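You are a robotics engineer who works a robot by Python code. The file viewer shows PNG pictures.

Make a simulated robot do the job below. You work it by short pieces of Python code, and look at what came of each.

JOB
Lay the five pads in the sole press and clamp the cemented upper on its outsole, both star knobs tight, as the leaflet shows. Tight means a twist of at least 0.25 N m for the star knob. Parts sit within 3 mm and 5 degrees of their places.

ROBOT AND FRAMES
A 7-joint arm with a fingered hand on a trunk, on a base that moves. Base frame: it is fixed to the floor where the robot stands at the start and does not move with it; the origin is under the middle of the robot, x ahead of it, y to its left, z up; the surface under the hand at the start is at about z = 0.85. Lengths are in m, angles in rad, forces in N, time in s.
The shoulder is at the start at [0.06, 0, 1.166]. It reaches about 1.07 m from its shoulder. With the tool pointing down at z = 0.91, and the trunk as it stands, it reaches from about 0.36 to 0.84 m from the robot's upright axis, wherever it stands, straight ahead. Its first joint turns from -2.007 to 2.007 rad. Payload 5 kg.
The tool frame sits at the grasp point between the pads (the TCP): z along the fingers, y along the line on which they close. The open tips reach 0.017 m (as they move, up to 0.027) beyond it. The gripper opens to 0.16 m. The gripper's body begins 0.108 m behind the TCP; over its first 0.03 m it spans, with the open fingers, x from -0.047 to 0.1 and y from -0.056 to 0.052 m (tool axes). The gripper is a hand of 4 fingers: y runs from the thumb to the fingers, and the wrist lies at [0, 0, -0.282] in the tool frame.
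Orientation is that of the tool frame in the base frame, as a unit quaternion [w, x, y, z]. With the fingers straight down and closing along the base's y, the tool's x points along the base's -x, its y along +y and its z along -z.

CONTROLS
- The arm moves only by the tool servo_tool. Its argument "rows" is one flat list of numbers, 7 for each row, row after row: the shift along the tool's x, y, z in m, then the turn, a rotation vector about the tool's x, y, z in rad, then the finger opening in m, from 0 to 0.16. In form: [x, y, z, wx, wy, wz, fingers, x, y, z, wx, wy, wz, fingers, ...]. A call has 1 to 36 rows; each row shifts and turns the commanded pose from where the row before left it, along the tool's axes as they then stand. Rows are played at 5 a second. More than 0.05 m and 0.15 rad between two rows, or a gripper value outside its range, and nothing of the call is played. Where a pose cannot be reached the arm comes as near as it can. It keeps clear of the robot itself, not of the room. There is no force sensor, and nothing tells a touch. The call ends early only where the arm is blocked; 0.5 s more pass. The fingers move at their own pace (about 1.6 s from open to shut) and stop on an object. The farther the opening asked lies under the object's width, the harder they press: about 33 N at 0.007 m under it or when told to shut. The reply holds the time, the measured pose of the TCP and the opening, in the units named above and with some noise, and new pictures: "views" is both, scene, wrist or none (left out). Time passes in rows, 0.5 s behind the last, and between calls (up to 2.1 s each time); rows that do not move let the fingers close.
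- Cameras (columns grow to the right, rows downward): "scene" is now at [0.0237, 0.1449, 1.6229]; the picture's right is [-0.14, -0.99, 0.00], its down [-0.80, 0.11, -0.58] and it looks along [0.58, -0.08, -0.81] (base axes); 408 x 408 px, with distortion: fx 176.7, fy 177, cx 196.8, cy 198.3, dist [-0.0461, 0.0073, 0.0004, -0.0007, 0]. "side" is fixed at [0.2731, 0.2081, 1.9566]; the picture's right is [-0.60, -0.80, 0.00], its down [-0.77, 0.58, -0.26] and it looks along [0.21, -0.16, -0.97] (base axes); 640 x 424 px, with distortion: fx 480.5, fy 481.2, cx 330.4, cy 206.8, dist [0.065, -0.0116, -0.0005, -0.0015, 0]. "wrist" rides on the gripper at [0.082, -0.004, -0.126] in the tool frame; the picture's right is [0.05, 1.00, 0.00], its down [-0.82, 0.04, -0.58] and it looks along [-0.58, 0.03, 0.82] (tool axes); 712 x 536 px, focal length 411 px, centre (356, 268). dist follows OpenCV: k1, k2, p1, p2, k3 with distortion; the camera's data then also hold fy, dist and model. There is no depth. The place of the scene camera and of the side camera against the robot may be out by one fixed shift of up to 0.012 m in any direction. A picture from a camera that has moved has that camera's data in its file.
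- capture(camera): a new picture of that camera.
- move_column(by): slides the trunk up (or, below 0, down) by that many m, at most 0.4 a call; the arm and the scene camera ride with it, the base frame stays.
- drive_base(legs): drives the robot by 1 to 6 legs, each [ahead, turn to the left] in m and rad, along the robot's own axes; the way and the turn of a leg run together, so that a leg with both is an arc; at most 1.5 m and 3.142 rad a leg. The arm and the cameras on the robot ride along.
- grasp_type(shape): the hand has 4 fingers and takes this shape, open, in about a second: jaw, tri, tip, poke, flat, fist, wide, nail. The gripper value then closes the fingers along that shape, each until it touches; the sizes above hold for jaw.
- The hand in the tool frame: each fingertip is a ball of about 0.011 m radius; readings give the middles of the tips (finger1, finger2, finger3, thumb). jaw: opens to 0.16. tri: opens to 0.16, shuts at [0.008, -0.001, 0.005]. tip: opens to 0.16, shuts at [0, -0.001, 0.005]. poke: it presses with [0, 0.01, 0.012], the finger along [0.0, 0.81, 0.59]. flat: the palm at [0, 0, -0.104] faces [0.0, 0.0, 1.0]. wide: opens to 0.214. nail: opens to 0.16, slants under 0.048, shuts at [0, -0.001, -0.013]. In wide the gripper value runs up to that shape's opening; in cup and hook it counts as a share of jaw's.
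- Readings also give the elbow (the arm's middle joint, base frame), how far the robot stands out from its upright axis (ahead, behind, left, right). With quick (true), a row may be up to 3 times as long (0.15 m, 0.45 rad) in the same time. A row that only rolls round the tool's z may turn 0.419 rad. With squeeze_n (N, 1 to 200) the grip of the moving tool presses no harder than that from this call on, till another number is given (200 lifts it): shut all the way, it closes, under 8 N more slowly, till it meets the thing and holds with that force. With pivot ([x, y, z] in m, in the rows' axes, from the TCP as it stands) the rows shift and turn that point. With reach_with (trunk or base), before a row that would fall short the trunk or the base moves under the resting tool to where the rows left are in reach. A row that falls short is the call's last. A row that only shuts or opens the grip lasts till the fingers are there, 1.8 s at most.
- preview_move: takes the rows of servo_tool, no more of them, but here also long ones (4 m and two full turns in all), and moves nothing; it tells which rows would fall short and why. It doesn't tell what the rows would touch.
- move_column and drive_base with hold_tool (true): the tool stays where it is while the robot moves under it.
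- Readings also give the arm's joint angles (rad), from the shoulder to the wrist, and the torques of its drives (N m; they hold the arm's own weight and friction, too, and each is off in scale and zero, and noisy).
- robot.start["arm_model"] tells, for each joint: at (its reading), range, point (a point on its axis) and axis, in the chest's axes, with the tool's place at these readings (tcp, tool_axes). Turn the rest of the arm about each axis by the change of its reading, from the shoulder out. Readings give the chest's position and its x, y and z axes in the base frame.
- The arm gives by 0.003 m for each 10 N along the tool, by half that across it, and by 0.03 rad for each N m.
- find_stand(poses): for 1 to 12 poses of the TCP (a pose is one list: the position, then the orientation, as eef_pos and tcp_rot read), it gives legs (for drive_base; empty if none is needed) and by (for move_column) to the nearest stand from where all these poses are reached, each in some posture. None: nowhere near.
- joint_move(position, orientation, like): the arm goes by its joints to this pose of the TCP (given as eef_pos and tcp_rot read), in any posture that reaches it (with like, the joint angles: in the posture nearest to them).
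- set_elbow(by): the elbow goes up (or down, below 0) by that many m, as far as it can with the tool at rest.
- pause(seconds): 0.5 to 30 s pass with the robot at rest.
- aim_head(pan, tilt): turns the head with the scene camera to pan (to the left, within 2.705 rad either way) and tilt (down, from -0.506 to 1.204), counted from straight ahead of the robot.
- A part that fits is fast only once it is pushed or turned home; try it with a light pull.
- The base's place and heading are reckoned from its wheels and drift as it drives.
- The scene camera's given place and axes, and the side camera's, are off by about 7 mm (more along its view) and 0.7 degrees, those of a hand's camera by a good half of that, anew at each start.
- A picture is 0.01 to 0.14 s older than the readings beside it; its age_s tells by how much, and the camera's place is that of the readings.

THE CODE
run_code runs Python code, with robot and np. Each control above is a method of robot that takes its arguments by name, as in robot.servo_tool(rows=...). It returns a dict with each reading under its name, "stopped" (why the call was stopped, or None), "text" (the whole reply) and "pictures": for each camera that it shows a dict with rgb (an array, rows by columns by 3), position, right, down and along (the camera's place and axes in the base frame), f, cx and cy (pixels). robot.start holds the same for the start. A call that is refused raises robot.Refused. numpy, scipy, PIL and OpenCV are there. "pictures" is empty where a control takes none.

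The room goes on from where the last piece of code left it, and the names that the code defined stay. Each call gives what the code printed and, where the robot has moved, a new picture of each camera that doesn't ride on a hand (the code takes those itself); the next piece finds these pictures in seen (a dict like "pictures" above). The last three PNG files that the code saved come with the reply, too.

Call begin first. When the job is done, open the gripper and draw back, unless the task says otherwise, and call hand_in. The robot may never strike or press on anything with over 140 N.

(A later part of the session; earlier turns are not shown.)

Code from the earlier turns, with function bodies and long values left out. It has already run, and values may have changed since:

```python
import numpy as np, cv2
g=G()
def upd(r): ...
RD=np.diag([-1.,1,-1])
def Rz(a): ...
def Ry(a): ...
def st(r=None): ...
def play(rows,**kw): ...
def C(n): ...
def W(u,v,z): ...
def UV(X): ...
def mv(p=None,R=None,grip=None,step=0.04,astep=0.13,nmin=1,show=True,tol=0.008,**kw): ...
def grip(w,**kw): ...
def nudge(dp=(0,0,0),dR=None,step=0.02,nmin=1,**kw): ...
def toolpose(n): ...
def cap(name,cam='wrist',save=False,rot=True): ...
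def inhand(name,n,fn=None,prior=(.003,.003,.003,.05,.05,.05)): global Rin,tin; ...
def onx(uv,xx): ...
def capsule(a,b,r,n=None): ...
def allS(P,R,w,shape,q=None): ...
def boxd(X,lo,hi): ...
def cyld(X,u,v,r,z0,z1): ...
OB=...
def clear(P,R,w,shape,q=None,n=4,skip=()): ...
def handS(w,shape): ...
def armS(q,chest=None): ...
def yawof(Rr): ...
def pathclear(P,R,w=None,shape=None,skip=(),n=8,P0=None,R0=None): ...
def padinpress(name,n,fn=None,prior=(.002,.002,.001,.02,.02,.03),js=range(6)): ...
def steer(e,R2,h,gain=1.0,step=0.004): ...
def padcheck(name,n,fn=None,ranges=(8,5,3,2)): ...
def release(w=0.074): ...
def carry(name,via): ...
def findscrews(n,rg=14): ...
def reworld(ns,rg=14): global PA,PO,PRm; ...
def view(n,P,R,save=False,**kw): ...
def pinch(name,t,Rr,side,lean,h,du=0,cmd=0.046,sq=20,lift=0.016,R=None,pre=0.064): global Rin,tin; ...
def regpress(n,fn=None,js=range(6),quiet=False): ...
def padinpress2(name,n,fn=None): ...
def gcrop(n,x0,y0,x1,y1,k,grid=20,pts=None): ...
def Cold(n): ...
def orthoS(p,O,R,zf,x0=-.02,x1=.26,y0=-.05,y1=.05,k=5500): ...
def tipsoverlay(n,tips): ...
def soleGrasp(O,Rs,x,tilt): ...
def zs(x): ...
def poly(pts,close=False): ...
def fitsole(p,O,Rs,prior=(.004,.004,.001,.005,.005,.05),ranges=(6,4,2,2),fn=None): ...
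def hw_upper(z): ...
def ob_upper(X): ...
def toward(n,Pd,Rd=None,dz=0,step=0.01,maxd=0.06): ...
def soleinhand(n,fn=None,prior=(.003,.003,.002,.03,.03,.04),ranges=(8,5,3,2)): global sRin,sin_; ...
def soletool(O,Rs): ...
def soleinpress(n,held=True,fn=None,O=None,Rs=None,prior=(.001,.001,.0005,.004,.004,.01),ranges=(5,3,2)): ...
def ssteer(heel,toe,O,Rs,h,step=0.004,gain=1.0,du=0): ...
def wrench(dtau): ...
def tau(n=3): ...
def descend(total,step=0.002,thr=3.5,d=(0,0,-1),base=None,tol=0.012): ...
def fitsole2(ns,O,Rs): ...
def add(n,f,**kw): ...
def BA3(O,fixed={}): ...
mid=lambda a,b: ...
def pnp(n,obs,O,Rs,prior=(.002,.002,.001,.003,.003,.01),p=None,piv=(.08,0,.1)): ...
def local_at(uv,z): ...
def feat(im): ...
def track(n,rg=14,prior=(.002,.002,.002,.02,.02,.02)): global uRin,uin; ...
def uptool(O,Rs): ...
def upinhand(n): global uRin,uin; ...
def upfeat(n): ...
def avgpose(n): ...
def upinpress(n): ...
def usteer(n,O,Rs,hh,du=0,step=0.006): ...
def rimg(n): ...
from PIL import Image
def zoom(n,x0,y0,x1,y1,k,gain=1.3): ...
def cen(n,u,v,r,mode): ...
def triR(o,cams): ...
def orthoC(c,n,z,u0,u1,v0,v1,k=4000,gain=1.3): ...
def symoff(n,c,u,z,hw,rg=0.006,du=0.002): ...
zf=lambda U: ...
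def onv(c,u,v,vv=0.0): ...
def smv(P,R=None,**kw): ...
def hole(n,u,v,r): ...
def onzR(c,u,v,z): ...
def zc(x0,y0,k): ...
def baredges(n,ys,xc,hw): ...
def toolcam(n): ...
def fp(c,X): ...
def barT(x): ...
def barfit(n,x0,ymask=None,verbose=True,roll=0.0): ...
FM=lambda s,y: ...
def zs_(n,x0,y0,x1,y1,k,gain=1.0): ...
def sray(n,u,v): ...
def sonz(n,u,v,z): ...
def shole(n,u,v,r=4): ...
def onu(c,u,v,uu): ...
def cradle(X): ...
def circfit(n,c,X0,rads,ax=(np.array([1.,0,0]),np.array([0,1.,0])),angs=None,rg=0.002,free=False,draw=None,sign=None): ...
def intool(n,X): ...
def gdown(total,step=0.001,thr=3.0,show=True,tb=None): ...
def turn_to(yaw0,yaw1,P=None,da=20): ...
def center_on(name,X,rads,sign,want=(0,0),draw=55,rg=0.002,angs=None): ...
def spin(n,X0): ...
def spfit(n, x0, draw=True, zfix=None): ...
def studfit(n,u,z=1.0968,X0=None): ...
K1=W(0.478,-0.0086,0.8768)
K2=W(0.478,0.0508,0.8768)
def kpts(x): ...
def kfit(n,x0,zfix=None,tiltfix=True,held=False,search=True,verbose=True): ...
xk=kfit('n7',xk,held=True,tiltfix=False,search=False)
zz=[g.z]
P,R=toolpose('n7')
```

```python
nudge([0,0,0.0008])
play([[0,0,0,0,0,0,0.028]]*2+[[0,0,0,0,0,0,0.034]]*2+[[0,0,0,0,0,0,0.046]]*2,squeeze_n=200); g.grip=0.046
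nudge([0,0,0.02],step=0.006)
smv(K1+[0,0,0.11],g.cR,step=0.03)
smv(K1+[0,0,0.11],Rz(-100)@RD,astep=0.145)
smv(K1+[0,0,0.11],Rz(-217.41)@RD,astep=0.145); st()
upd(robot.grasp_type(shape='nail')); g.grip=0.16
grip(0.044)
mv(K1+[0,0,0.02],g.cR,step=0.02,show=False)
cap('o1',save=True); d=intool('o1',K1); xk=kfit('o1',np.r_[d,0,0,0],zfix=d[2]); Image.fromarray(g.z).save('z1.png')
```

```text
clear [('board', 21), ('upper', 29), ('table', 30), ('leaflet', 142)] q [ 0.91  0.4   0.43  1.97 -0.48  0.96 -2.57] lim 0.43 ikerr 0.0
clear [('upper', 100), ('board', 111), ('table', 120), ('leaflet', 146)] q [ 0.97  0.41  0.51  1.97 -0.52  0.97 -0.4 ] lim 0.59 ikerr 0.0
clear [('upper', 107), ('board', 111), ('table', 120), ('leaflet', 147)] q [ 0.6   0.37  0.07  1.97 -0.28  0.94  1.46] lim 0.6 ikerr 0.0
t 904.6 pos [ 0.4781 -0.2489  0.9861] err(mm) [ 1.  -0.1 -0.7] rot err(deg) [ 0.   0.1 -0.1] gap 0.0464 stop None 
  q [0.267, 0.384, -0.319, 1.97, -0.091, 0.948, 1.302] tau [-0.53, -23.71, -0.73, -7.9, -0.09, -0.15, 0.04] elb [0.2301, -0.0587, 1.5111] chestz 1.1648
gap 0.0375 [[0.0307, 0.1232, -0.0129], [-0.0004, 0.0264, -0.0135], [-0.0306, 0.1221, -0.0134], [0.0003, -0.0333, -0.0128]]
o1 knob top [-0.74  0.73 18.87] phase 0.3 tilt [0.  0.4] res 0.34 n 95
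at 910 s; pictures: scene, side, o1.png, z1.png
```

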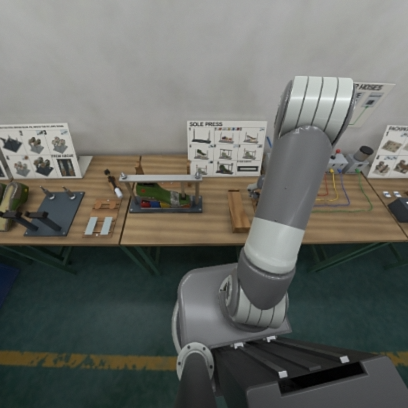

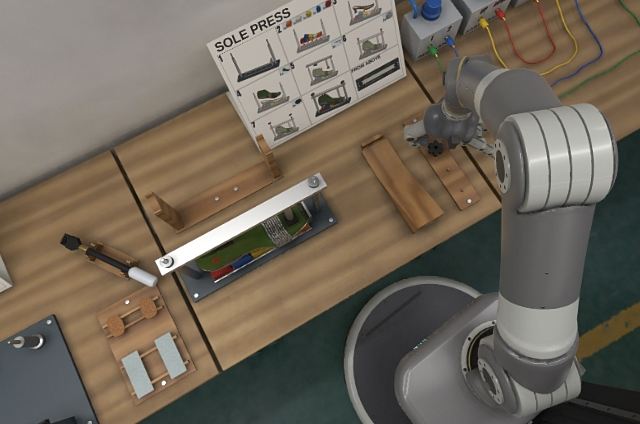

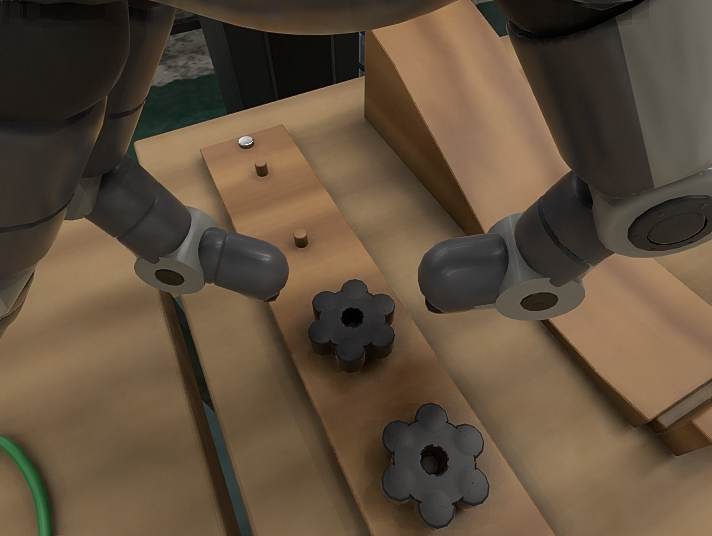

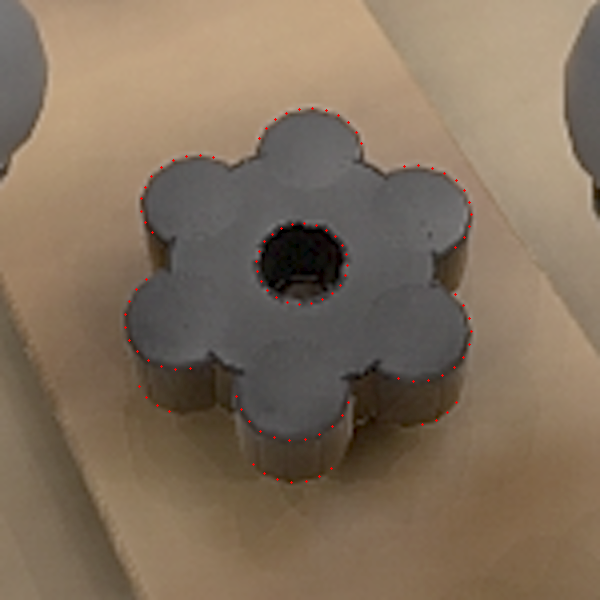

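```python
nudge(g.cR@np.array([-0.0003,0.0008,0]))
tb=tau(3)
mv(np.r_[g.cp[:2],0.868],g.cR,step=0.008,show=False)
cap('o2'); d=intool('o2',K1); xk=kfit('o2',np.r_[0,0,d[2],0,0,0],zfix=d[2],held=True); zz=[g.z]
nudge(g.cR@np.array([xk[0],xk[1]+0.0003,0]))
mv(np.r_[g.cp[:2],0.8575],g.cR,step=0.004,show=False); st()
cap('o3',save=True); d=intool('o3',K1); xk=kfit('o3',np.r_[0,0,d[2],0,0,0],zfix=d[2],held=True); zz.append(g.z)
Image.fromarray(np.hstack(zz)).save('z1.png')
```

```text
o2 knob top [ 1.28  0.99 -8.69] phase 1.0 tilt [0.1 0.6] res 0.30 n 69
t 913.8 pos [ 0.4783 -0.2517  0.8578] err(mm) [ 1.7 -0.7  0.3] rot err(deg) [-0.2  0.2  0.2] gap 0.0426 stop None 
  q [0.333, 0.628, -0.25, 2.002, 0.115, 0.632, 1.286] tau [0.37, -26.31, -1.06, -6.11, -0.07, -0.04, 0.01] elb [0.2977, -0.0918, 1.4549] chestz 1.1648
o3 knob top [ -1.5   -1.28 -18.26] phase 0.4 tilt [-0.1  0.1] res 0.14 n 68
at 914 s; pictures: scene, side, o3.png, z1.png
```

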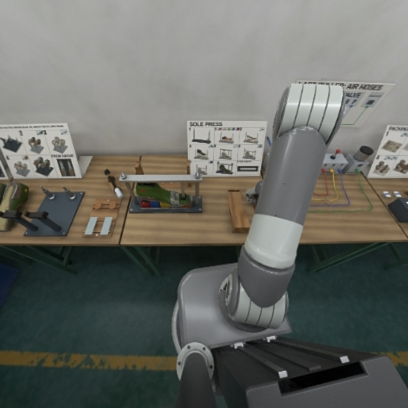

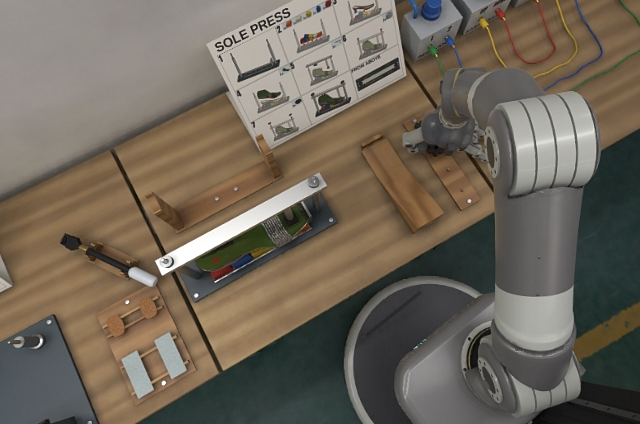

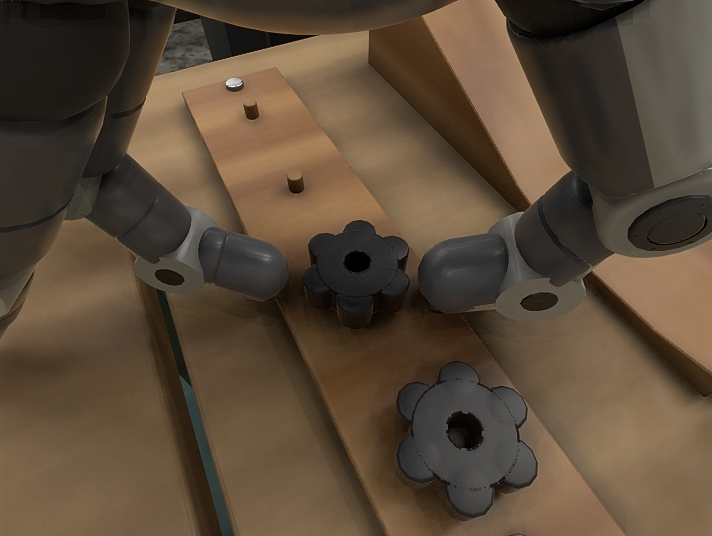

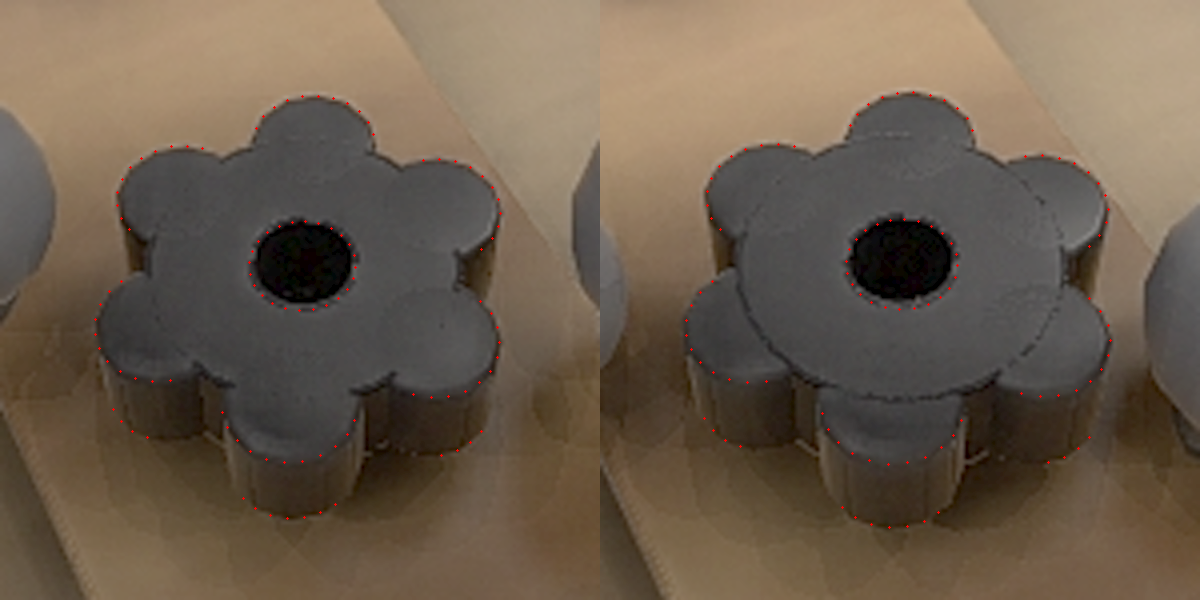

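```python
nudge(g.cR@np.array([-0.001,-0.0009,0]))
cap('o4'); d=intool('o4',K1); xk=kfit('o4',np.r_[0,0,d[2],0,0,0],zfix=-0.0186,held=True)
rows=[[0,0,0,0,0,0,0.016]]*4+[[0,0,-0.002,0,0,0,0.016]]+[[0,0,-0.004,0,0,0,0.016]]*4
play(rows,squeeze_n=15); g.grip=0.016; g.cp=g.cp+np.array([0,0,0.018])
st(); print(g.r['fingertips'])
cap('o5',save=True); xk=kfit('o5',xk,held=True,tiltfix=False); Image.fromarray(g.z).save('z1.png')
```

```text
o4 knob top [ -1.1   -0.89 -18.51] phase 0.1 tilt [-0.1  0.2] res 0.15 n 68
t 917.1 pos [ 0.4761 -0.2501  0.876 ] err(mm) [-0.3 -0.4  0.5] rot err(deg) [-0.2  0.1  0.2] gap 0.0278 stop None 
  q [0.318, 0.59, -0.265, 2.009, 0.094, 0.67, 1.288] tau [0.12, -25.11, -1.08, -6.59, -0.12, -0.05, 0.01] elb [0.2941, -0.0865, 1.4673] chestz 1.1648
[[0.0299, 0.0991, 0.003], [0.0006, 0.0226, -0.0132], [-0.0302, 0.0966, 0.0043], [0.0004, -0.0272, -0.0138]]
o5 knob top [ -0.55   0.13 -18.57] phase -0.3 tilt [0.4 1. ] res 0.28 n 73
at 917 s; pictures: scene, side, o5.png, z1.png
```

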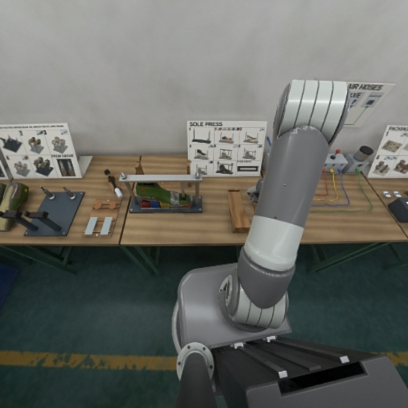

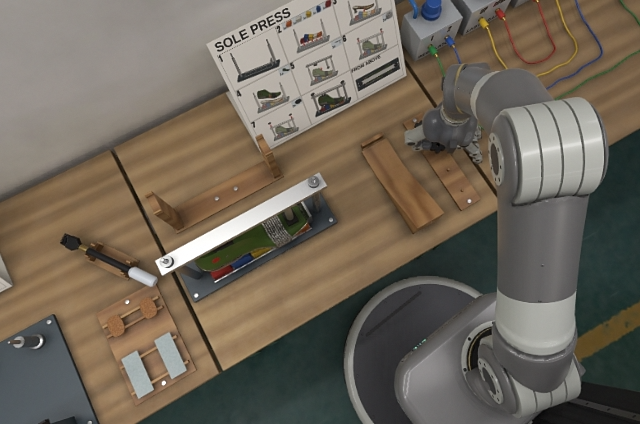

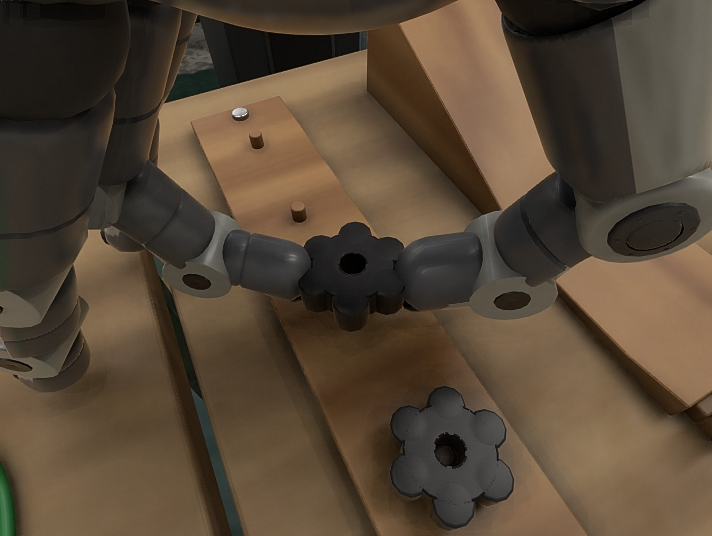

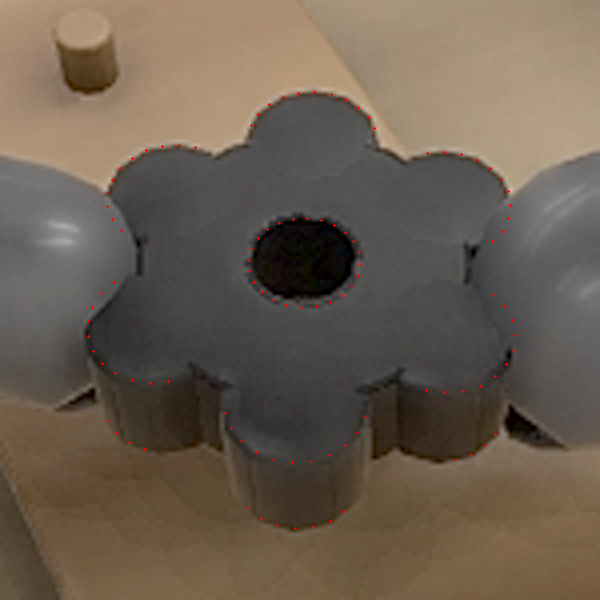

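```python
mv(np.r_[g.cp[:2],1.0],g.cR,step=0.02,show=False)
mv(W(0.38,-0.01,1.15),Rz(-150)@RD,step=0.025,astep=0.12,show=False)
mv(W(0.156,0.0005,1.16),Rz(-60)@RD,step=0.025,astep=0.12,show=False)
mv(W(0.156,0.0005,1.142),g.cR,step=0.01,show=False); st()
cap('p1'); xk=kfit('p1',xk,held=True,tiltfix=False,search=False); X,d=studfit('p1',0.156); zz=[g.z]
mv(W(0.156,0.0005,1.142),Rz(45)@RD,astep=0.14,show=False); st(); print(g.r['text'])
cap('p2',save=True); xk=kfit('p2',xk,held=True,tiltfix=False,search=False); X,d=studfit('p2',0.156); zz.append(g.z)
Image.fromarray(np.hstack(zz)).save('z1.png')
```

```text
t 925.5 pos [0.5277 0.0694 1.1413] err(mm) [ 0.1  0.  -0.7] rot err(deg) [ 0.1  0.4 -0. ] gap 0.0278 stop None 
  q [-0.005, 0.15, 0.152, 1.829, -0.415, 1.382, -0.747] tau [-0.53, -20.13, 1.66, -10.27, 0.12, -0.2, 0.1] elb [0.1569, 0.0057, 1.5419] chestz 1.1653
p1 knob top [ -0.43   0.54 -18.33] phase 0.6 tilt [2.7 1.2] res 0.25 n 67
stud [ 154.5    0.6 1096.8] dr -0.01 rs 0.38 in tool [ 0.7  1.1 45.4] px [351.6 347.9]
t 928.8 pos [0.5273 0.0695 1.1412] err(mm) [-0.3  0.1 -0.8] rot err(deg) [ 0.1 -0.2  0. ] gap 0.0278 stop None 
  q [0.12, 0.148, 0.291, 1.836, -0.436, 1.372, -2.553] tau [-0.29, -18.94, 2.01, -9.96, -0.03, -0.1, 0.02] elb [0.1551, 0.0038, 1.5457] chestz 1.1653
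time_s: 928.8
eef_pos: [0.5273, 0.0695, 1.1412]
tcp_rot: [0.002, -0.383, 0.924, 0.0]
finger_gap: 0.0278
shape: nail
fingertips: [[0.0299, 0.0991, 0.003], [0.0006, 0.0226, -0.0132], [-0.029, 0.096, 0.0047], [-0.0004, -0.0259, -0.0141]]
joint angles: [0.12, 0.148, 0.291, 1.836, -0.436, 1.372, -2.553]
joint torques: [-0.29, -18.94, 2.01, -9.96, -0.03, -0.1, 0.02]
elbow: [0.1551, 0.0038, 1.5457]
joints allow a turn about the tool's z of: [5.585, -0.524]
trunk travel left (down, up): [-0.775, 0.215]
robot x, y, heading: [0.0004, -0.0004, 0.002]
stands out: [0.602, 0.302, 0.345, 0.345]
chest position: [-0.0002, 0.0011, 1.1653]
chest axes: [[1.0, 0.0023, 0.0], [-0.0023, 1.0, -0.0001], [0.0, 0.0001, 1.0]]
head pan, tilt: [-0.14, 0.948]
p2 knob top [ -0.47   0.29 -18.5 ] phase -0.8 tilt [0.5 1.2] res 0.26 n 73
stud [ 156.    -0.1 1096.8] dr 0.01 rs 0.05 in tool [-1.   0.5 44.3] px [353.1 343.5]
at 929 s; pictures: scene, side, p2.png, z1.png
```

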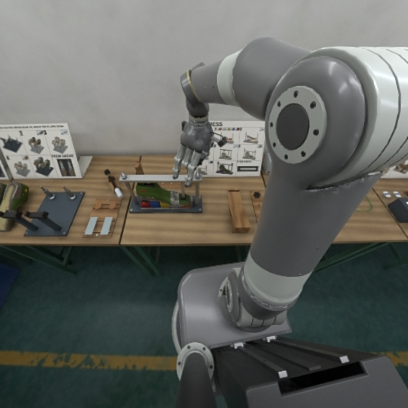

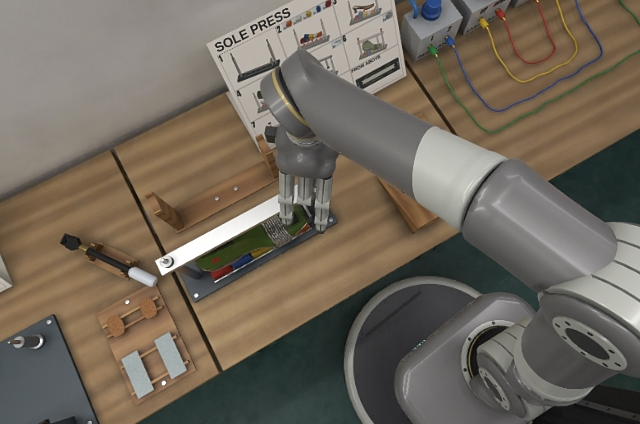

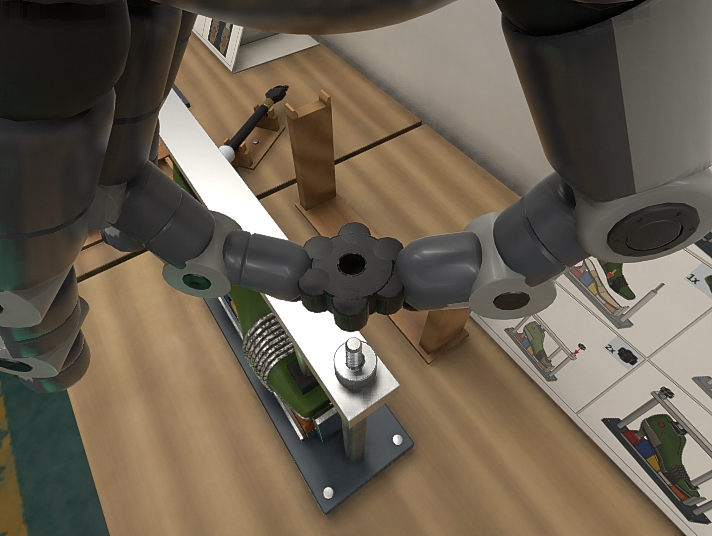

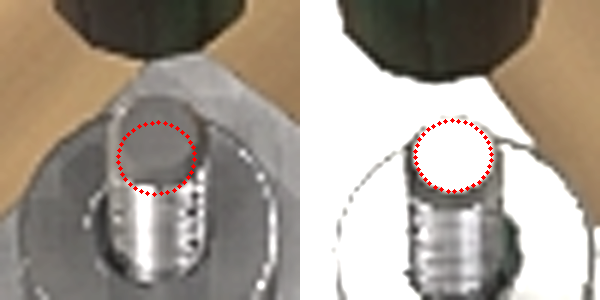

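```python
nudge(g.cR@np.array([-0.0007,0.0003,0]))
mv(np.r_[g.cp[:2],1.100],g.cR,step=0.007,show=False)
tb=tau(3)
hit=gdown(0.012,0.001,2.5,tb=tb); print(hit)
cap('p3',save=True); xk1=kfit('p3',xk,held=True,tiltfix=False,search=False); Image.fromarray(g.z).save('z1.png')
```

```text
0 1099.0 1099.5 [-0.18  0.3   0.1   0.03 -0.04 -0.02  0.04] [-0.5 -0.4  0.4]
1 1098.0 1098.3 [-0.15  0.14  0.06  0.27 -0.01 -0.03  0.02] [ 0.3 -0.2  0.7]
2 1097.0 1096.8 [-0.05  0.16  0.11 -0.01 -0.06 -0.02  0.01] [-0.3 -0.2  0.2]
3 1096.0 1096.1 [ 0.29  0.37 -0.09  0.05 -0.04 -0.05 -0.01] [-0.5  0.3  0.5]
4 1095.0 1094.7 [-0.24  0.61  0.04 -0.1  -0.01 -0.18  0.02] [-1.3 -0.5  1.1]
5 1094.0 1092.1 [-0.09  0.52  0.01 -0.07 -0.03 -0.1  -0.01] [-1.  -0.3  0.7]
6 1093.0 1092.5 [-0.19  0.37  0.1   0.07  0.04 -0.09 -0.  ] [-0.5 -0.4  0.8]
7 1092.0 1092.5 [-0.2   0.33  0.11 -0.08  0.03 -0.04  0.01] [-0.7 -0.5  0.4]
8 1091.0 1090.9 [-0.17  0.44  0.25  0.12  0.07 -0.1   0.  ] [-0.5 -0.6  1. ]
9 1090.0 1089.4 [-0.33  0.3   0.2   0.11  0.07 -0.09  0.  ] [-0.3 -0.6  0.8]
10 1089.0 1088.6 [-0.27  0.51  0.31  0.1   0.07 -0.07  0.01] [-0.6 -0.8  1. ]
11 1088.0 1087.1 [-0.32  0.16  0.27  0.13  0.06 -0.1   0.01] [-0.  -0.6  0.7]
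False
p3 knob top [ -0.39   0.4  -18.65] phase -1.0 tilt [0.5 1.9] res 0.32 n 73
at 941 s; pictures: scene, side, p3.png, z1.png
```

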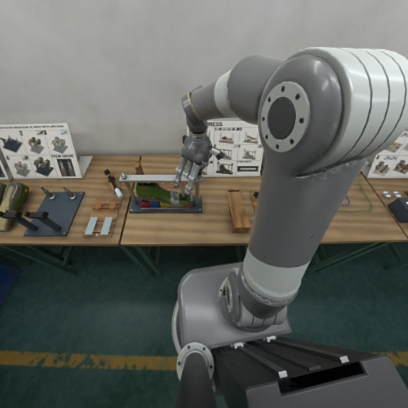

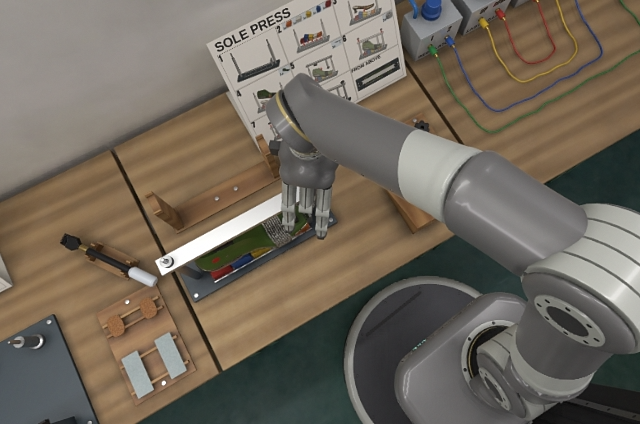

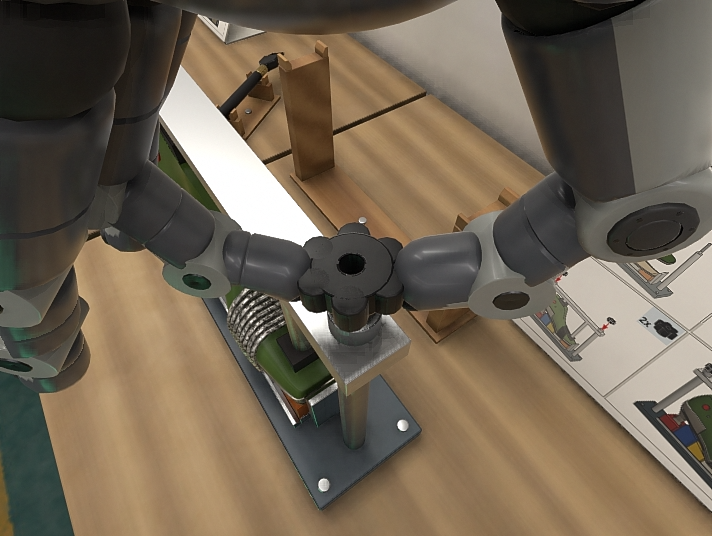

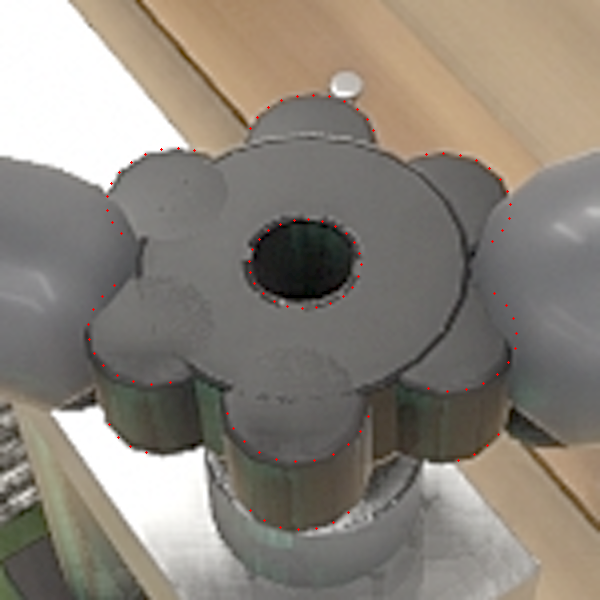

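```python
hit=gdown(0.014,0.001,3.0,tb=tb); print(hit)
cap('p4',save=True); xk1=kfit('p4',xk,held=True,tiltfix=False,search=False); Image.fromarray(g.z).save('z1.png')
P,R=toolpose('p4'); print(np.round(UV(P+R@xk1[:3])*1e3,1))
```

```text
0 1087.0 1087.1 [-0.31  0.32  0.27 -0.03  0.02 -0.04  0.01] [-0.6 -0.7  0.5]
1 1086.0 1087.1 [-0.34  0.23  0.27  0.11  0.08 -0.08  0.01] [-0.2 -0.7  0.7]
2 1085.0 1085.9 [-0.24  0.06  0.25  0.19  0.06 -0.09 -0.  ] [ 0.3 -0.5  0.7]
3 1084.0 1085.1 [-0.24  0.13  0.26  0.15  0.09 -0.1   0.01] [ 0.  -0.6  0.8]
4 1083.0 1083.7 [-0.91  0.04  1.12  0.03  0.44 -0.29 -0.02] [-0.  -2.2  1.3]
5 1082.0 1081.5 [-0.59  0.04  0.47 -0.65  0.14 -0.63  0.02] [-1.8 -1.4  1.3]
6 1081.0 1080.6 [-0.26  0.22  0.91 -0.62  0.22 -0.35 -0.05] [-1.7 -1.5  0.5]
7 1080.0 1080.3 [-1.49  1.05  1.36  0.28  0.49 -0.3  -0.  ] [-1.1 -3.2  2.9]
8 1079.0 1079.9 [-1.46  2.12  1.44  0.88  0.5  -0.22  0.01] [-1.4 -3.4  4.6]
True
p4 knob top [  0.     0.36 -19.45] phase -0.8 tilt [-0.2  1.1] res 0.31 n 78
[ 156.3    0.3 1100.1]
at 947 s; pictures: scene, side, p4.png, z1.png
```

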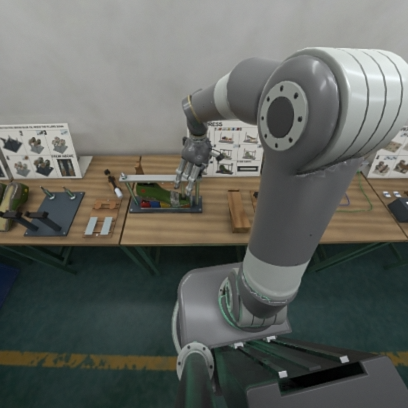

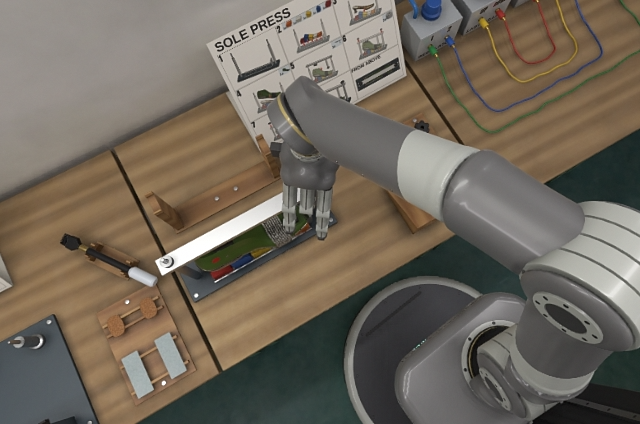

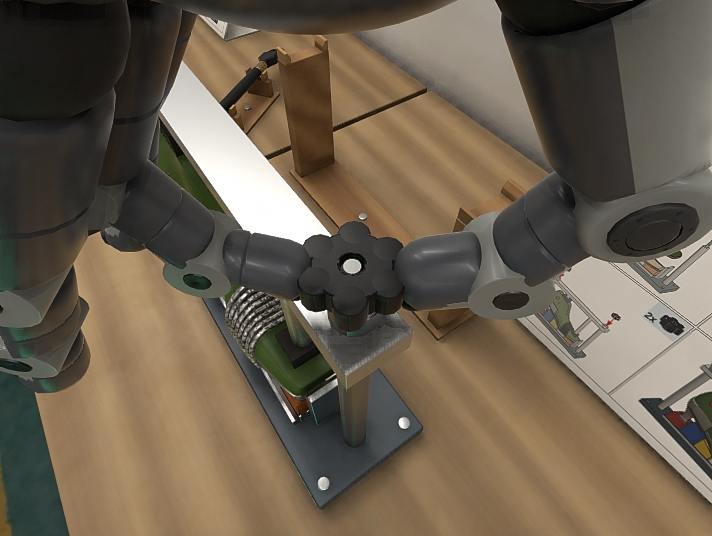

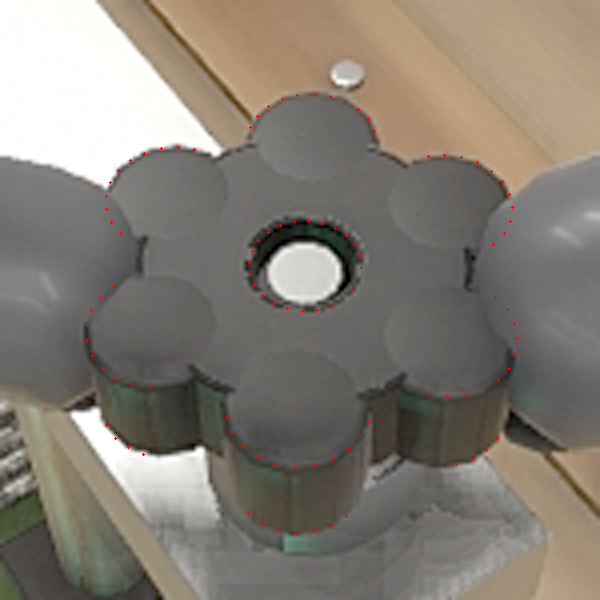

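```python
nudge([0,0,0.0007])
play([[0,0,0,0,0,0,0.028]]*2+[[0,0,0,0,0,0,0.034]]*2+[[0,0,0,0,0,0,0.044]]*2,squeeze_n=200); g.grip=0.044
cap('p5'); xk1=kfit('p5',xk1,held=True,tiltfix=False,search=False); zz=[g.z]
nudge([0,0,0.07],step=0.012)
upd(robot.grasp_type(shape='jaw')); g.grip=0.16
OB['knobR']=lambda X: cyld(X,0.1562,0,0.019,1.076,1.10)
OB['knobL']=lambda X: cyld(X,-0.1535,0,0.019,1.076,1.10)
R=Rz(-7.41)@Ry(-38)@RD
smv(W(0.156,-0.02,1.16),Rz(-7.41)@RD,step=0.03)
q=np.array(g.r['joint angles'])
for P in [W(0.156,-0.03,1.10),W(0.156,-0.045,1.08)]: print(pathclear(P,R,0.16,'jaw'))
Image.fromarray(np.hstack(zz)).save('z1.png')
```

```text
p5 knob top [  0.12   0.29 -20.15] phase -0.6 tilt [-0.7  0.6] res 0.22 n 74
clear [('bar', 71), ('knobR', 76), ('rod', 79), ('postR', 86)] q [ 0.12  0.09  0.29  1.86 -0.43  1.42 -1.66] lim 0.4 ikerr 0.0
clear [('bar', 19), ('rod', 27), ('knobR', 63), ('postR', 73)] q [-0.09 -0.21  0.24  2.5  -0.87  0.38 -0.53] lim 0.07 ikerr 0.0
19
clear [('bar', 16), ('rod', 20), ('knobR', 61), ('shoe', 68)] q [-0.12 -0.2   0.24  2.56 -1.04  0.36 -0.32] lim 0.01 ikerr 0.0
16
at 954 s; pictures: scene, side, z1.png
```

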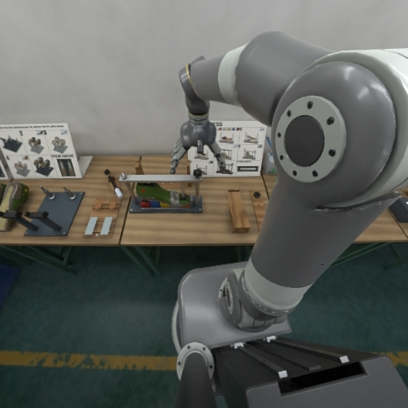

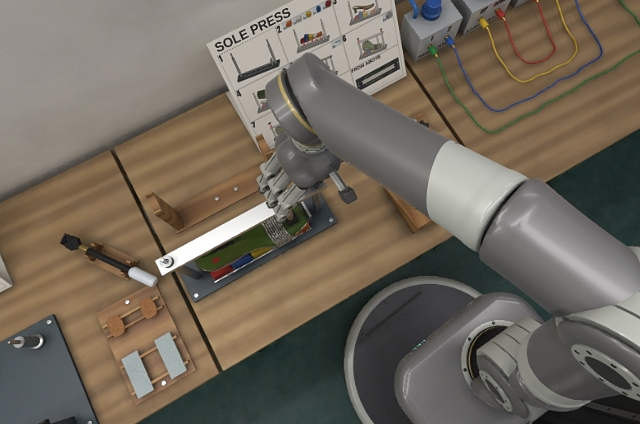

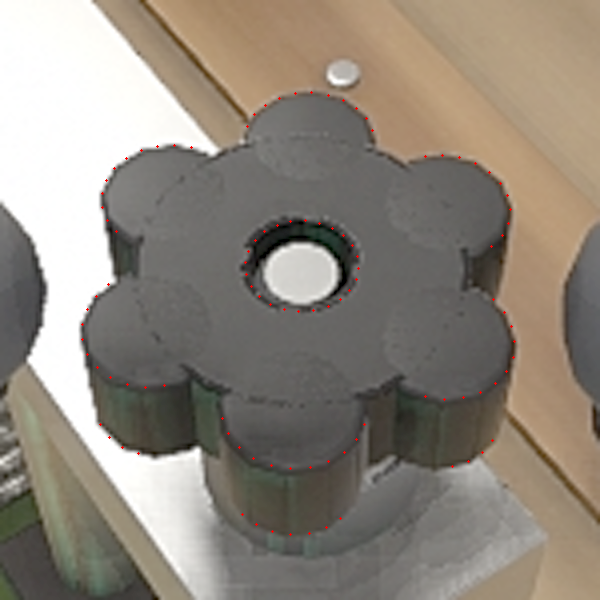

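```python
q=np.array(g.r['joint angles'])
TK=W(0.1562,0,1.08)
for yaw in (30,45,60):
    R=Rz(yaw)@Ry(-35)@RD
    hx=Rz(yaw)@np.array([-1.,0,0])
    P=TK+0.045*hx+[0,0,-0.012]
    print(yaw,np.round(UV(P),3)); pathclear(P,R,0.16,'jaw',P0=P+[0,0,0.1],R0=R)
```

```text
30 [ 0.184 -0.036  1.068]
clear [('bar', 43), ('rod', 46), ('knobR', 58), ('postR', 69)] q [ 0.37 -0.14  0.24  2.51  0.88  0.53 -3.22] lim -0.22 ikerr 0.0
45 [ 0.192 -0.027  1.068]
clear [('bar', 57), ('knobR', 58), ('rod', 60), ('postR', 69)] q [ 0.48 -0.03  0.24  2.4   0.76  0.76 -3.54] lim -0.54 ikerr 0.0
60 [ 0.198 -0.017  1.068]
clear [('knobR', 58), ('bar', 63), ('postR', 69), ('rod', 75)] q [ 0.52  0.09  0.24  2.27  0.58  0.96 -3.75] lim -0.75 ikerr 0.0
at 954 s; pictures: none, as the robot has not moved
```

```python
c=C('n1'); print([np.round(onzR(c,*p,0.8525),3).tolist() for p in [(708,225),(680,280),(660,345),(655,410),(643,500)]])
c=C('g1'); print([np.round(onzR(c,*p,0.8525),3).tolist() for p in [(523,150),(523,210),(545,280),(565,350),(600,405)]])
R=Rz(-217.41)@RD
for x in (0.03,-0.03):
    for y in (0.124,0.112,0.10): print(np.round(UV(K2+R@np.array([x,y,0])),3))
smv(W(0.30,-0.02,1.16),Rz(-80)@RD,step=0.035,astep=0.145,grip=0.06)
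smv(W(0.45,0.0,1.05),Rz(-180)@RD,step=0.035,astep=0.145)
smv(K2+[0,0,0.11],R,step=0.035,astep=0.145); st()
upd(robot.grasp_type(shape='nail')); g.grip=0.16
grip(0.044)
mv(K2+[0,0,0.02],g.cR,step=0.02,show=False)
cap('q1',save=True); d=intool('q1',K2); xk=kfit('q1',np.r_[d,0,0,0],zfix=d[2]); Image.fromarray(g.z).save('z1.png')
```

```text
[[0.611, 0.176, 0.852], [0.603, 0.124, 0.852], [0.601, 0.078, 0.852], [0.605, 0.043, 0.852], [0.608, 0.003, 0.852]]
[[0.617, 0.187, 0.852], [0.604, 0.114, 0.852], [0.607, 0.049, 0.852], [0.608, -0.004, 0.852], [0.62, -0.037, 0.852]]
[0.6   0.015 0.877]
[0.59  0.021 0.877]
[0.58  0.027 0.877]
[ 0.57  -0.037  0.877]
[ 0.56  -0.031  0.877]
[ 0.55  -0.025  0.877]
clear [('knobR', 43), ('postR', 48), ('bar', 76), ('rod', 83)] q [ 0.4   0.04  0.24  1.91 -0.41  1.41 -0.73] lim 0.35 ikerr 0.0
clear [('knobR', 89), ('postR', 99), ('bar', 108), ('upper', 163)] q [ 0.51  0.27  0.04  1.93 -0.31  1.11  0.8 ] lim 0.58 ikerr 0.0
clear [('upper', 107), ('board', 111), ('table', 120), ('leaflet', 122)] q [ 0.31  0.49 -0.23  1.79 -0.14  1.03  1.34] lim 0.77 ikerr 0.0
t 961.0 pos [ 0.5369 -0.2569  0.9869] err(mm) [ 0.9 -0.5  0.1] rot err(deg) [0.1 0.1 0.1] gap 0.0594 stop None 
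  q [0.265, 0.497, -0.291, 1.784, -0.103, 1.037, 1.312] tau [0.12, -25.85, -0.63, -8.51, -0.13, -0.12, -0.03] elb [0.2674, -0.0643, 1.4909] chestz 1.1659
gap 0.0377 [[0.0299, 0.12, -0.0104], [0.0, 0.0256, -0.0143], [-0.0293, 0.1219, -0.0119], [-0.0002, -0.0332, -0.0126]]
q1 knob top [ 0.9  -0.02 20.25] phase 0.2 tilt [0.  0.4] res 0.29 n 90
at 966 s; pictures: scene, side, q1.png, z1.png
```

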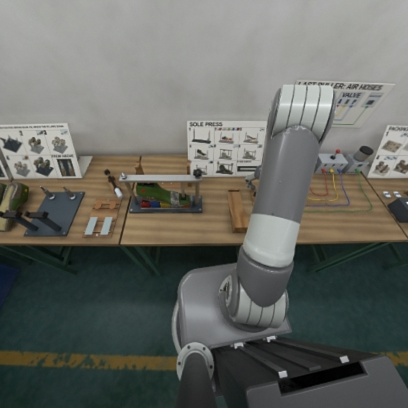

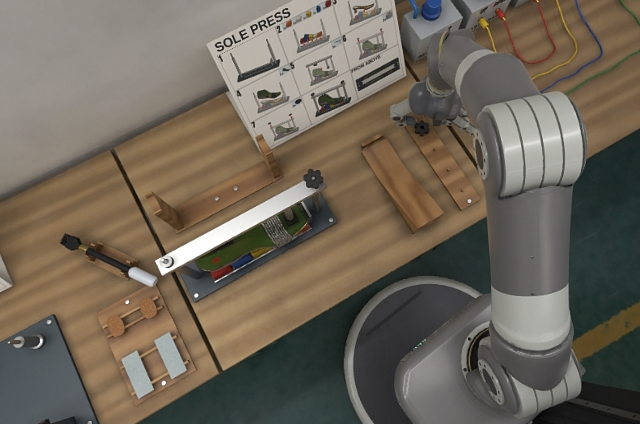

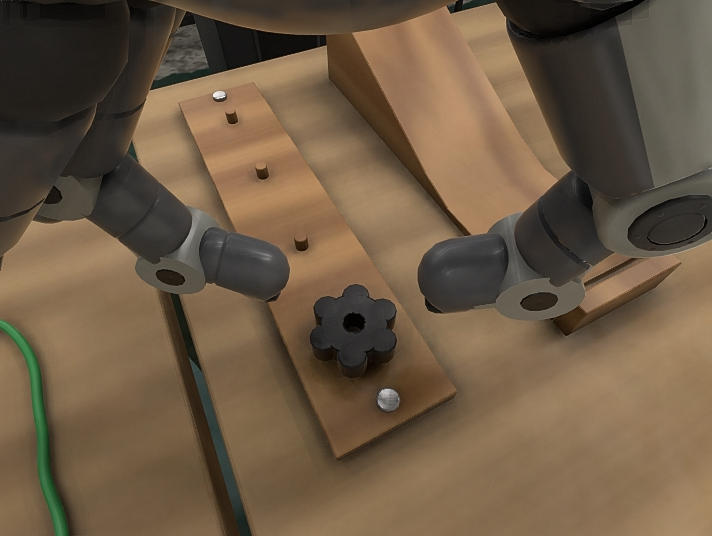

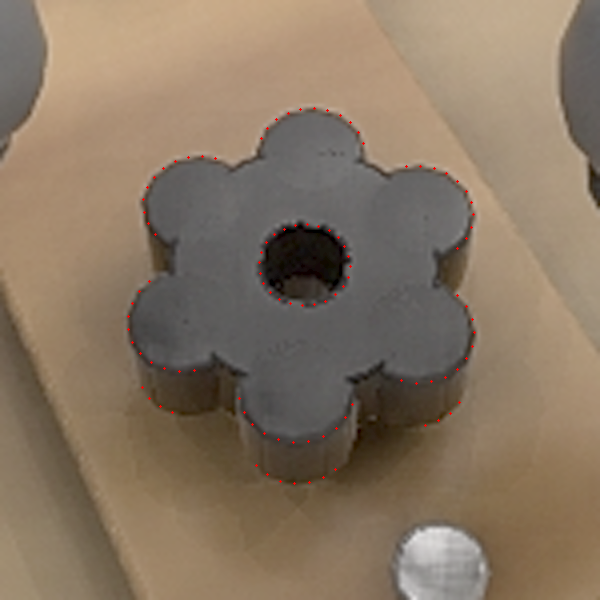

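```python
nudge(g.cR@np.array([0.0004,0.0,0]),dR=Rz(-3))
mv(np.r_[g.cp[:2],0.866],g.cR,step=0.008,show=False)
tb=tau(3)
cap('q2'); d=intool('q2',K2); xk=kfit('q2',np.r_[0,0,d[2],0,0,0],zfix=d[2],held=True); zz=[g.z]
nudge(g.cR@np.array([0.6*xk[0],0.6*xk[1],0]))
print(gdown(0.008,0.002,2.0,tb=tb)); st()
cap('q3',save=True); d=intool('q3',K2); xk=kfit('q3',np.r_[0,0,d[2],0,0,0],zfix=d[2],held=True); zz.append(g.z)
Image.fromarray(np.hstack(zz)).save('z1.png')
```

```text
q2 knob top [  0.13  -0.79 -10.09] phase -3.0 tilt [0.1 0.7] res 0.30 n 68
0 864.0 863.7 [-0.04 -0.12  0.12  0.07  0.   -0.01 -0.02] [ 0.2 -0.3 -0.1]
1 862.0 861.3 [ 0.07 -0.21  0.27  0.12  0.01  0.02 -0.04] [ 0.4 -0.4 -0.3]
2 860.0 860.5 [-0.24 -0.2   0.11  0.18 -0.    0.03  0.  ] [ 0.5 -0.7 -0.4]
3 858.0 856.3 [ 0.04 -0.21  0.16  0.08  0.02  0.   -0.01] [ 0.3 -0.3 -0.2]
False
t 972.4 pos [ 0.5355 -0.2553  0.8563] err(mm) [-1.2  1.1 -1.7] rot err(deg) [ 0.   0.  -0.1] gap 0.0423 stop None 
  q [0.293, 0.719, -0.255, 1.817, 0.084, 0.747, 1.375] tau [-0.2, -29.26, -1.44, -6.56, -0.06, -0.15, 0.05] elb [0.3297, -0.0896, 1.4329] chestz 1.1659
q3 knob top [  1.08   1.43 -19.89] phase -3.2 tilt [0.1 0.7] res 0.70 n 65
at 972 s; pictures: scene, side, q3.png, z1.png
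```

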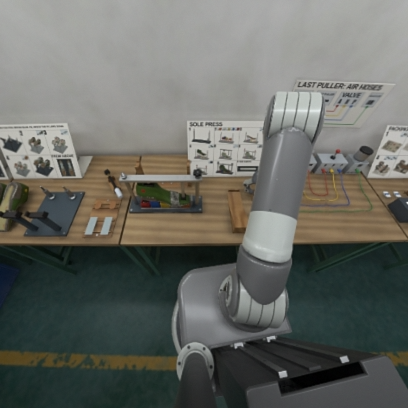

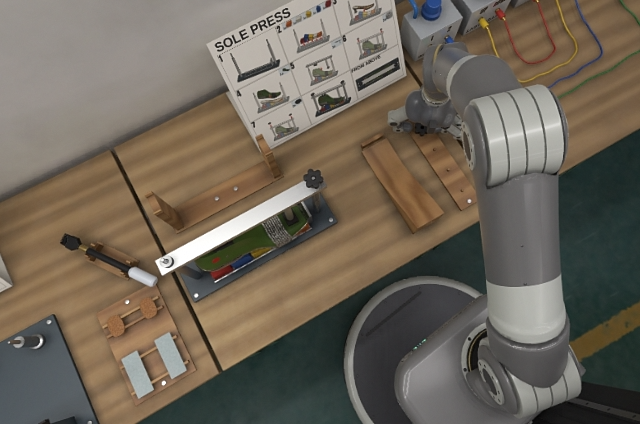

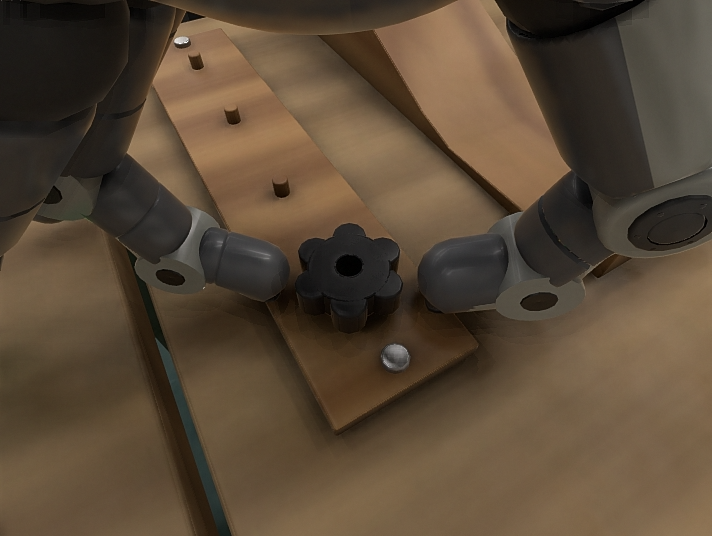

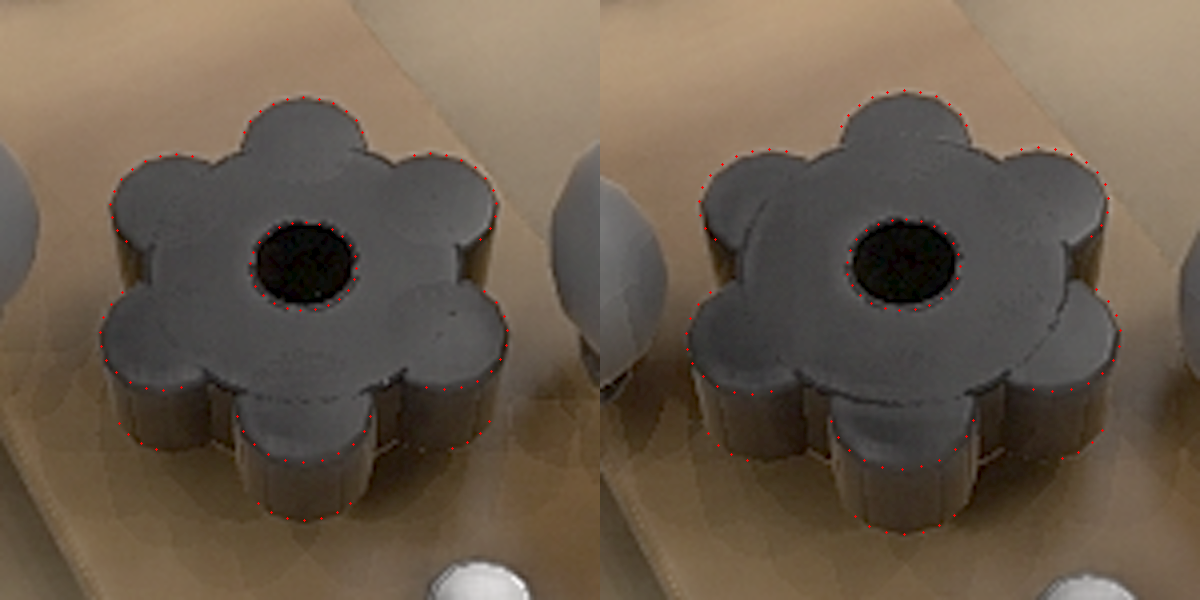

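```python
nudge(g.cR@np.array([0.0,0.0011,0]))
cap('q4'); xk=kfit('q4',np.r_[0,0,-0.0185,-0.05,0,0],held=True)
rows=[[0,0,0,0,0,0,0.016]]*4+[[0,0,-0.002,0,0,0,0.016]]+[[0,0,-0.004,0,0,0,0.016]]*4
play(rows,squeeze_n=15); g.grip=0.016; g.cp=g.cp+np.array([0,0,0.018])
st(); print(g.r['fingertips'])
cap('q5',save=True); xk=kfit('q5',xk,held=True,tiltfix=False); Image.fromarray(g.z).save('z1.png')
```

```text
q4 knob top [  0.31  -0.41 -18.4 ] phase -3.5 tilt [-0.   0.2] res 0.25 n 67
t 975.6 pos [ 0.5351 -0.258   0.8752] err(mm) [-0.9 -0.8 -0.8] rot err(deg) [-0.  -0.1 -0.1] gap 0.0275 stop None 
  q [0.286, 0.682, -0.267, 1.82, 0.065, 0.784, 1.367] tau [-0.39, -28.19, -1.38, -7.26, -0.1, -0.02, 0.01] elb [0.3192, -0.0849, 1.4442] chestz 1.1659
[[0.0302, 0.0953, 0.0055], [-0.0006, 0.0241, -0.0117], [-0.0306, 0.1022, 0.0026], [0.0001, -0.0261, -0.0139]]
q5 knob top [  0.28   0.63 -19.48] phase 0.5 tilt [1.8 1.6] res 0.38 n 70
at 976 s; pictures: scene, side, q5.png, z1.png
```

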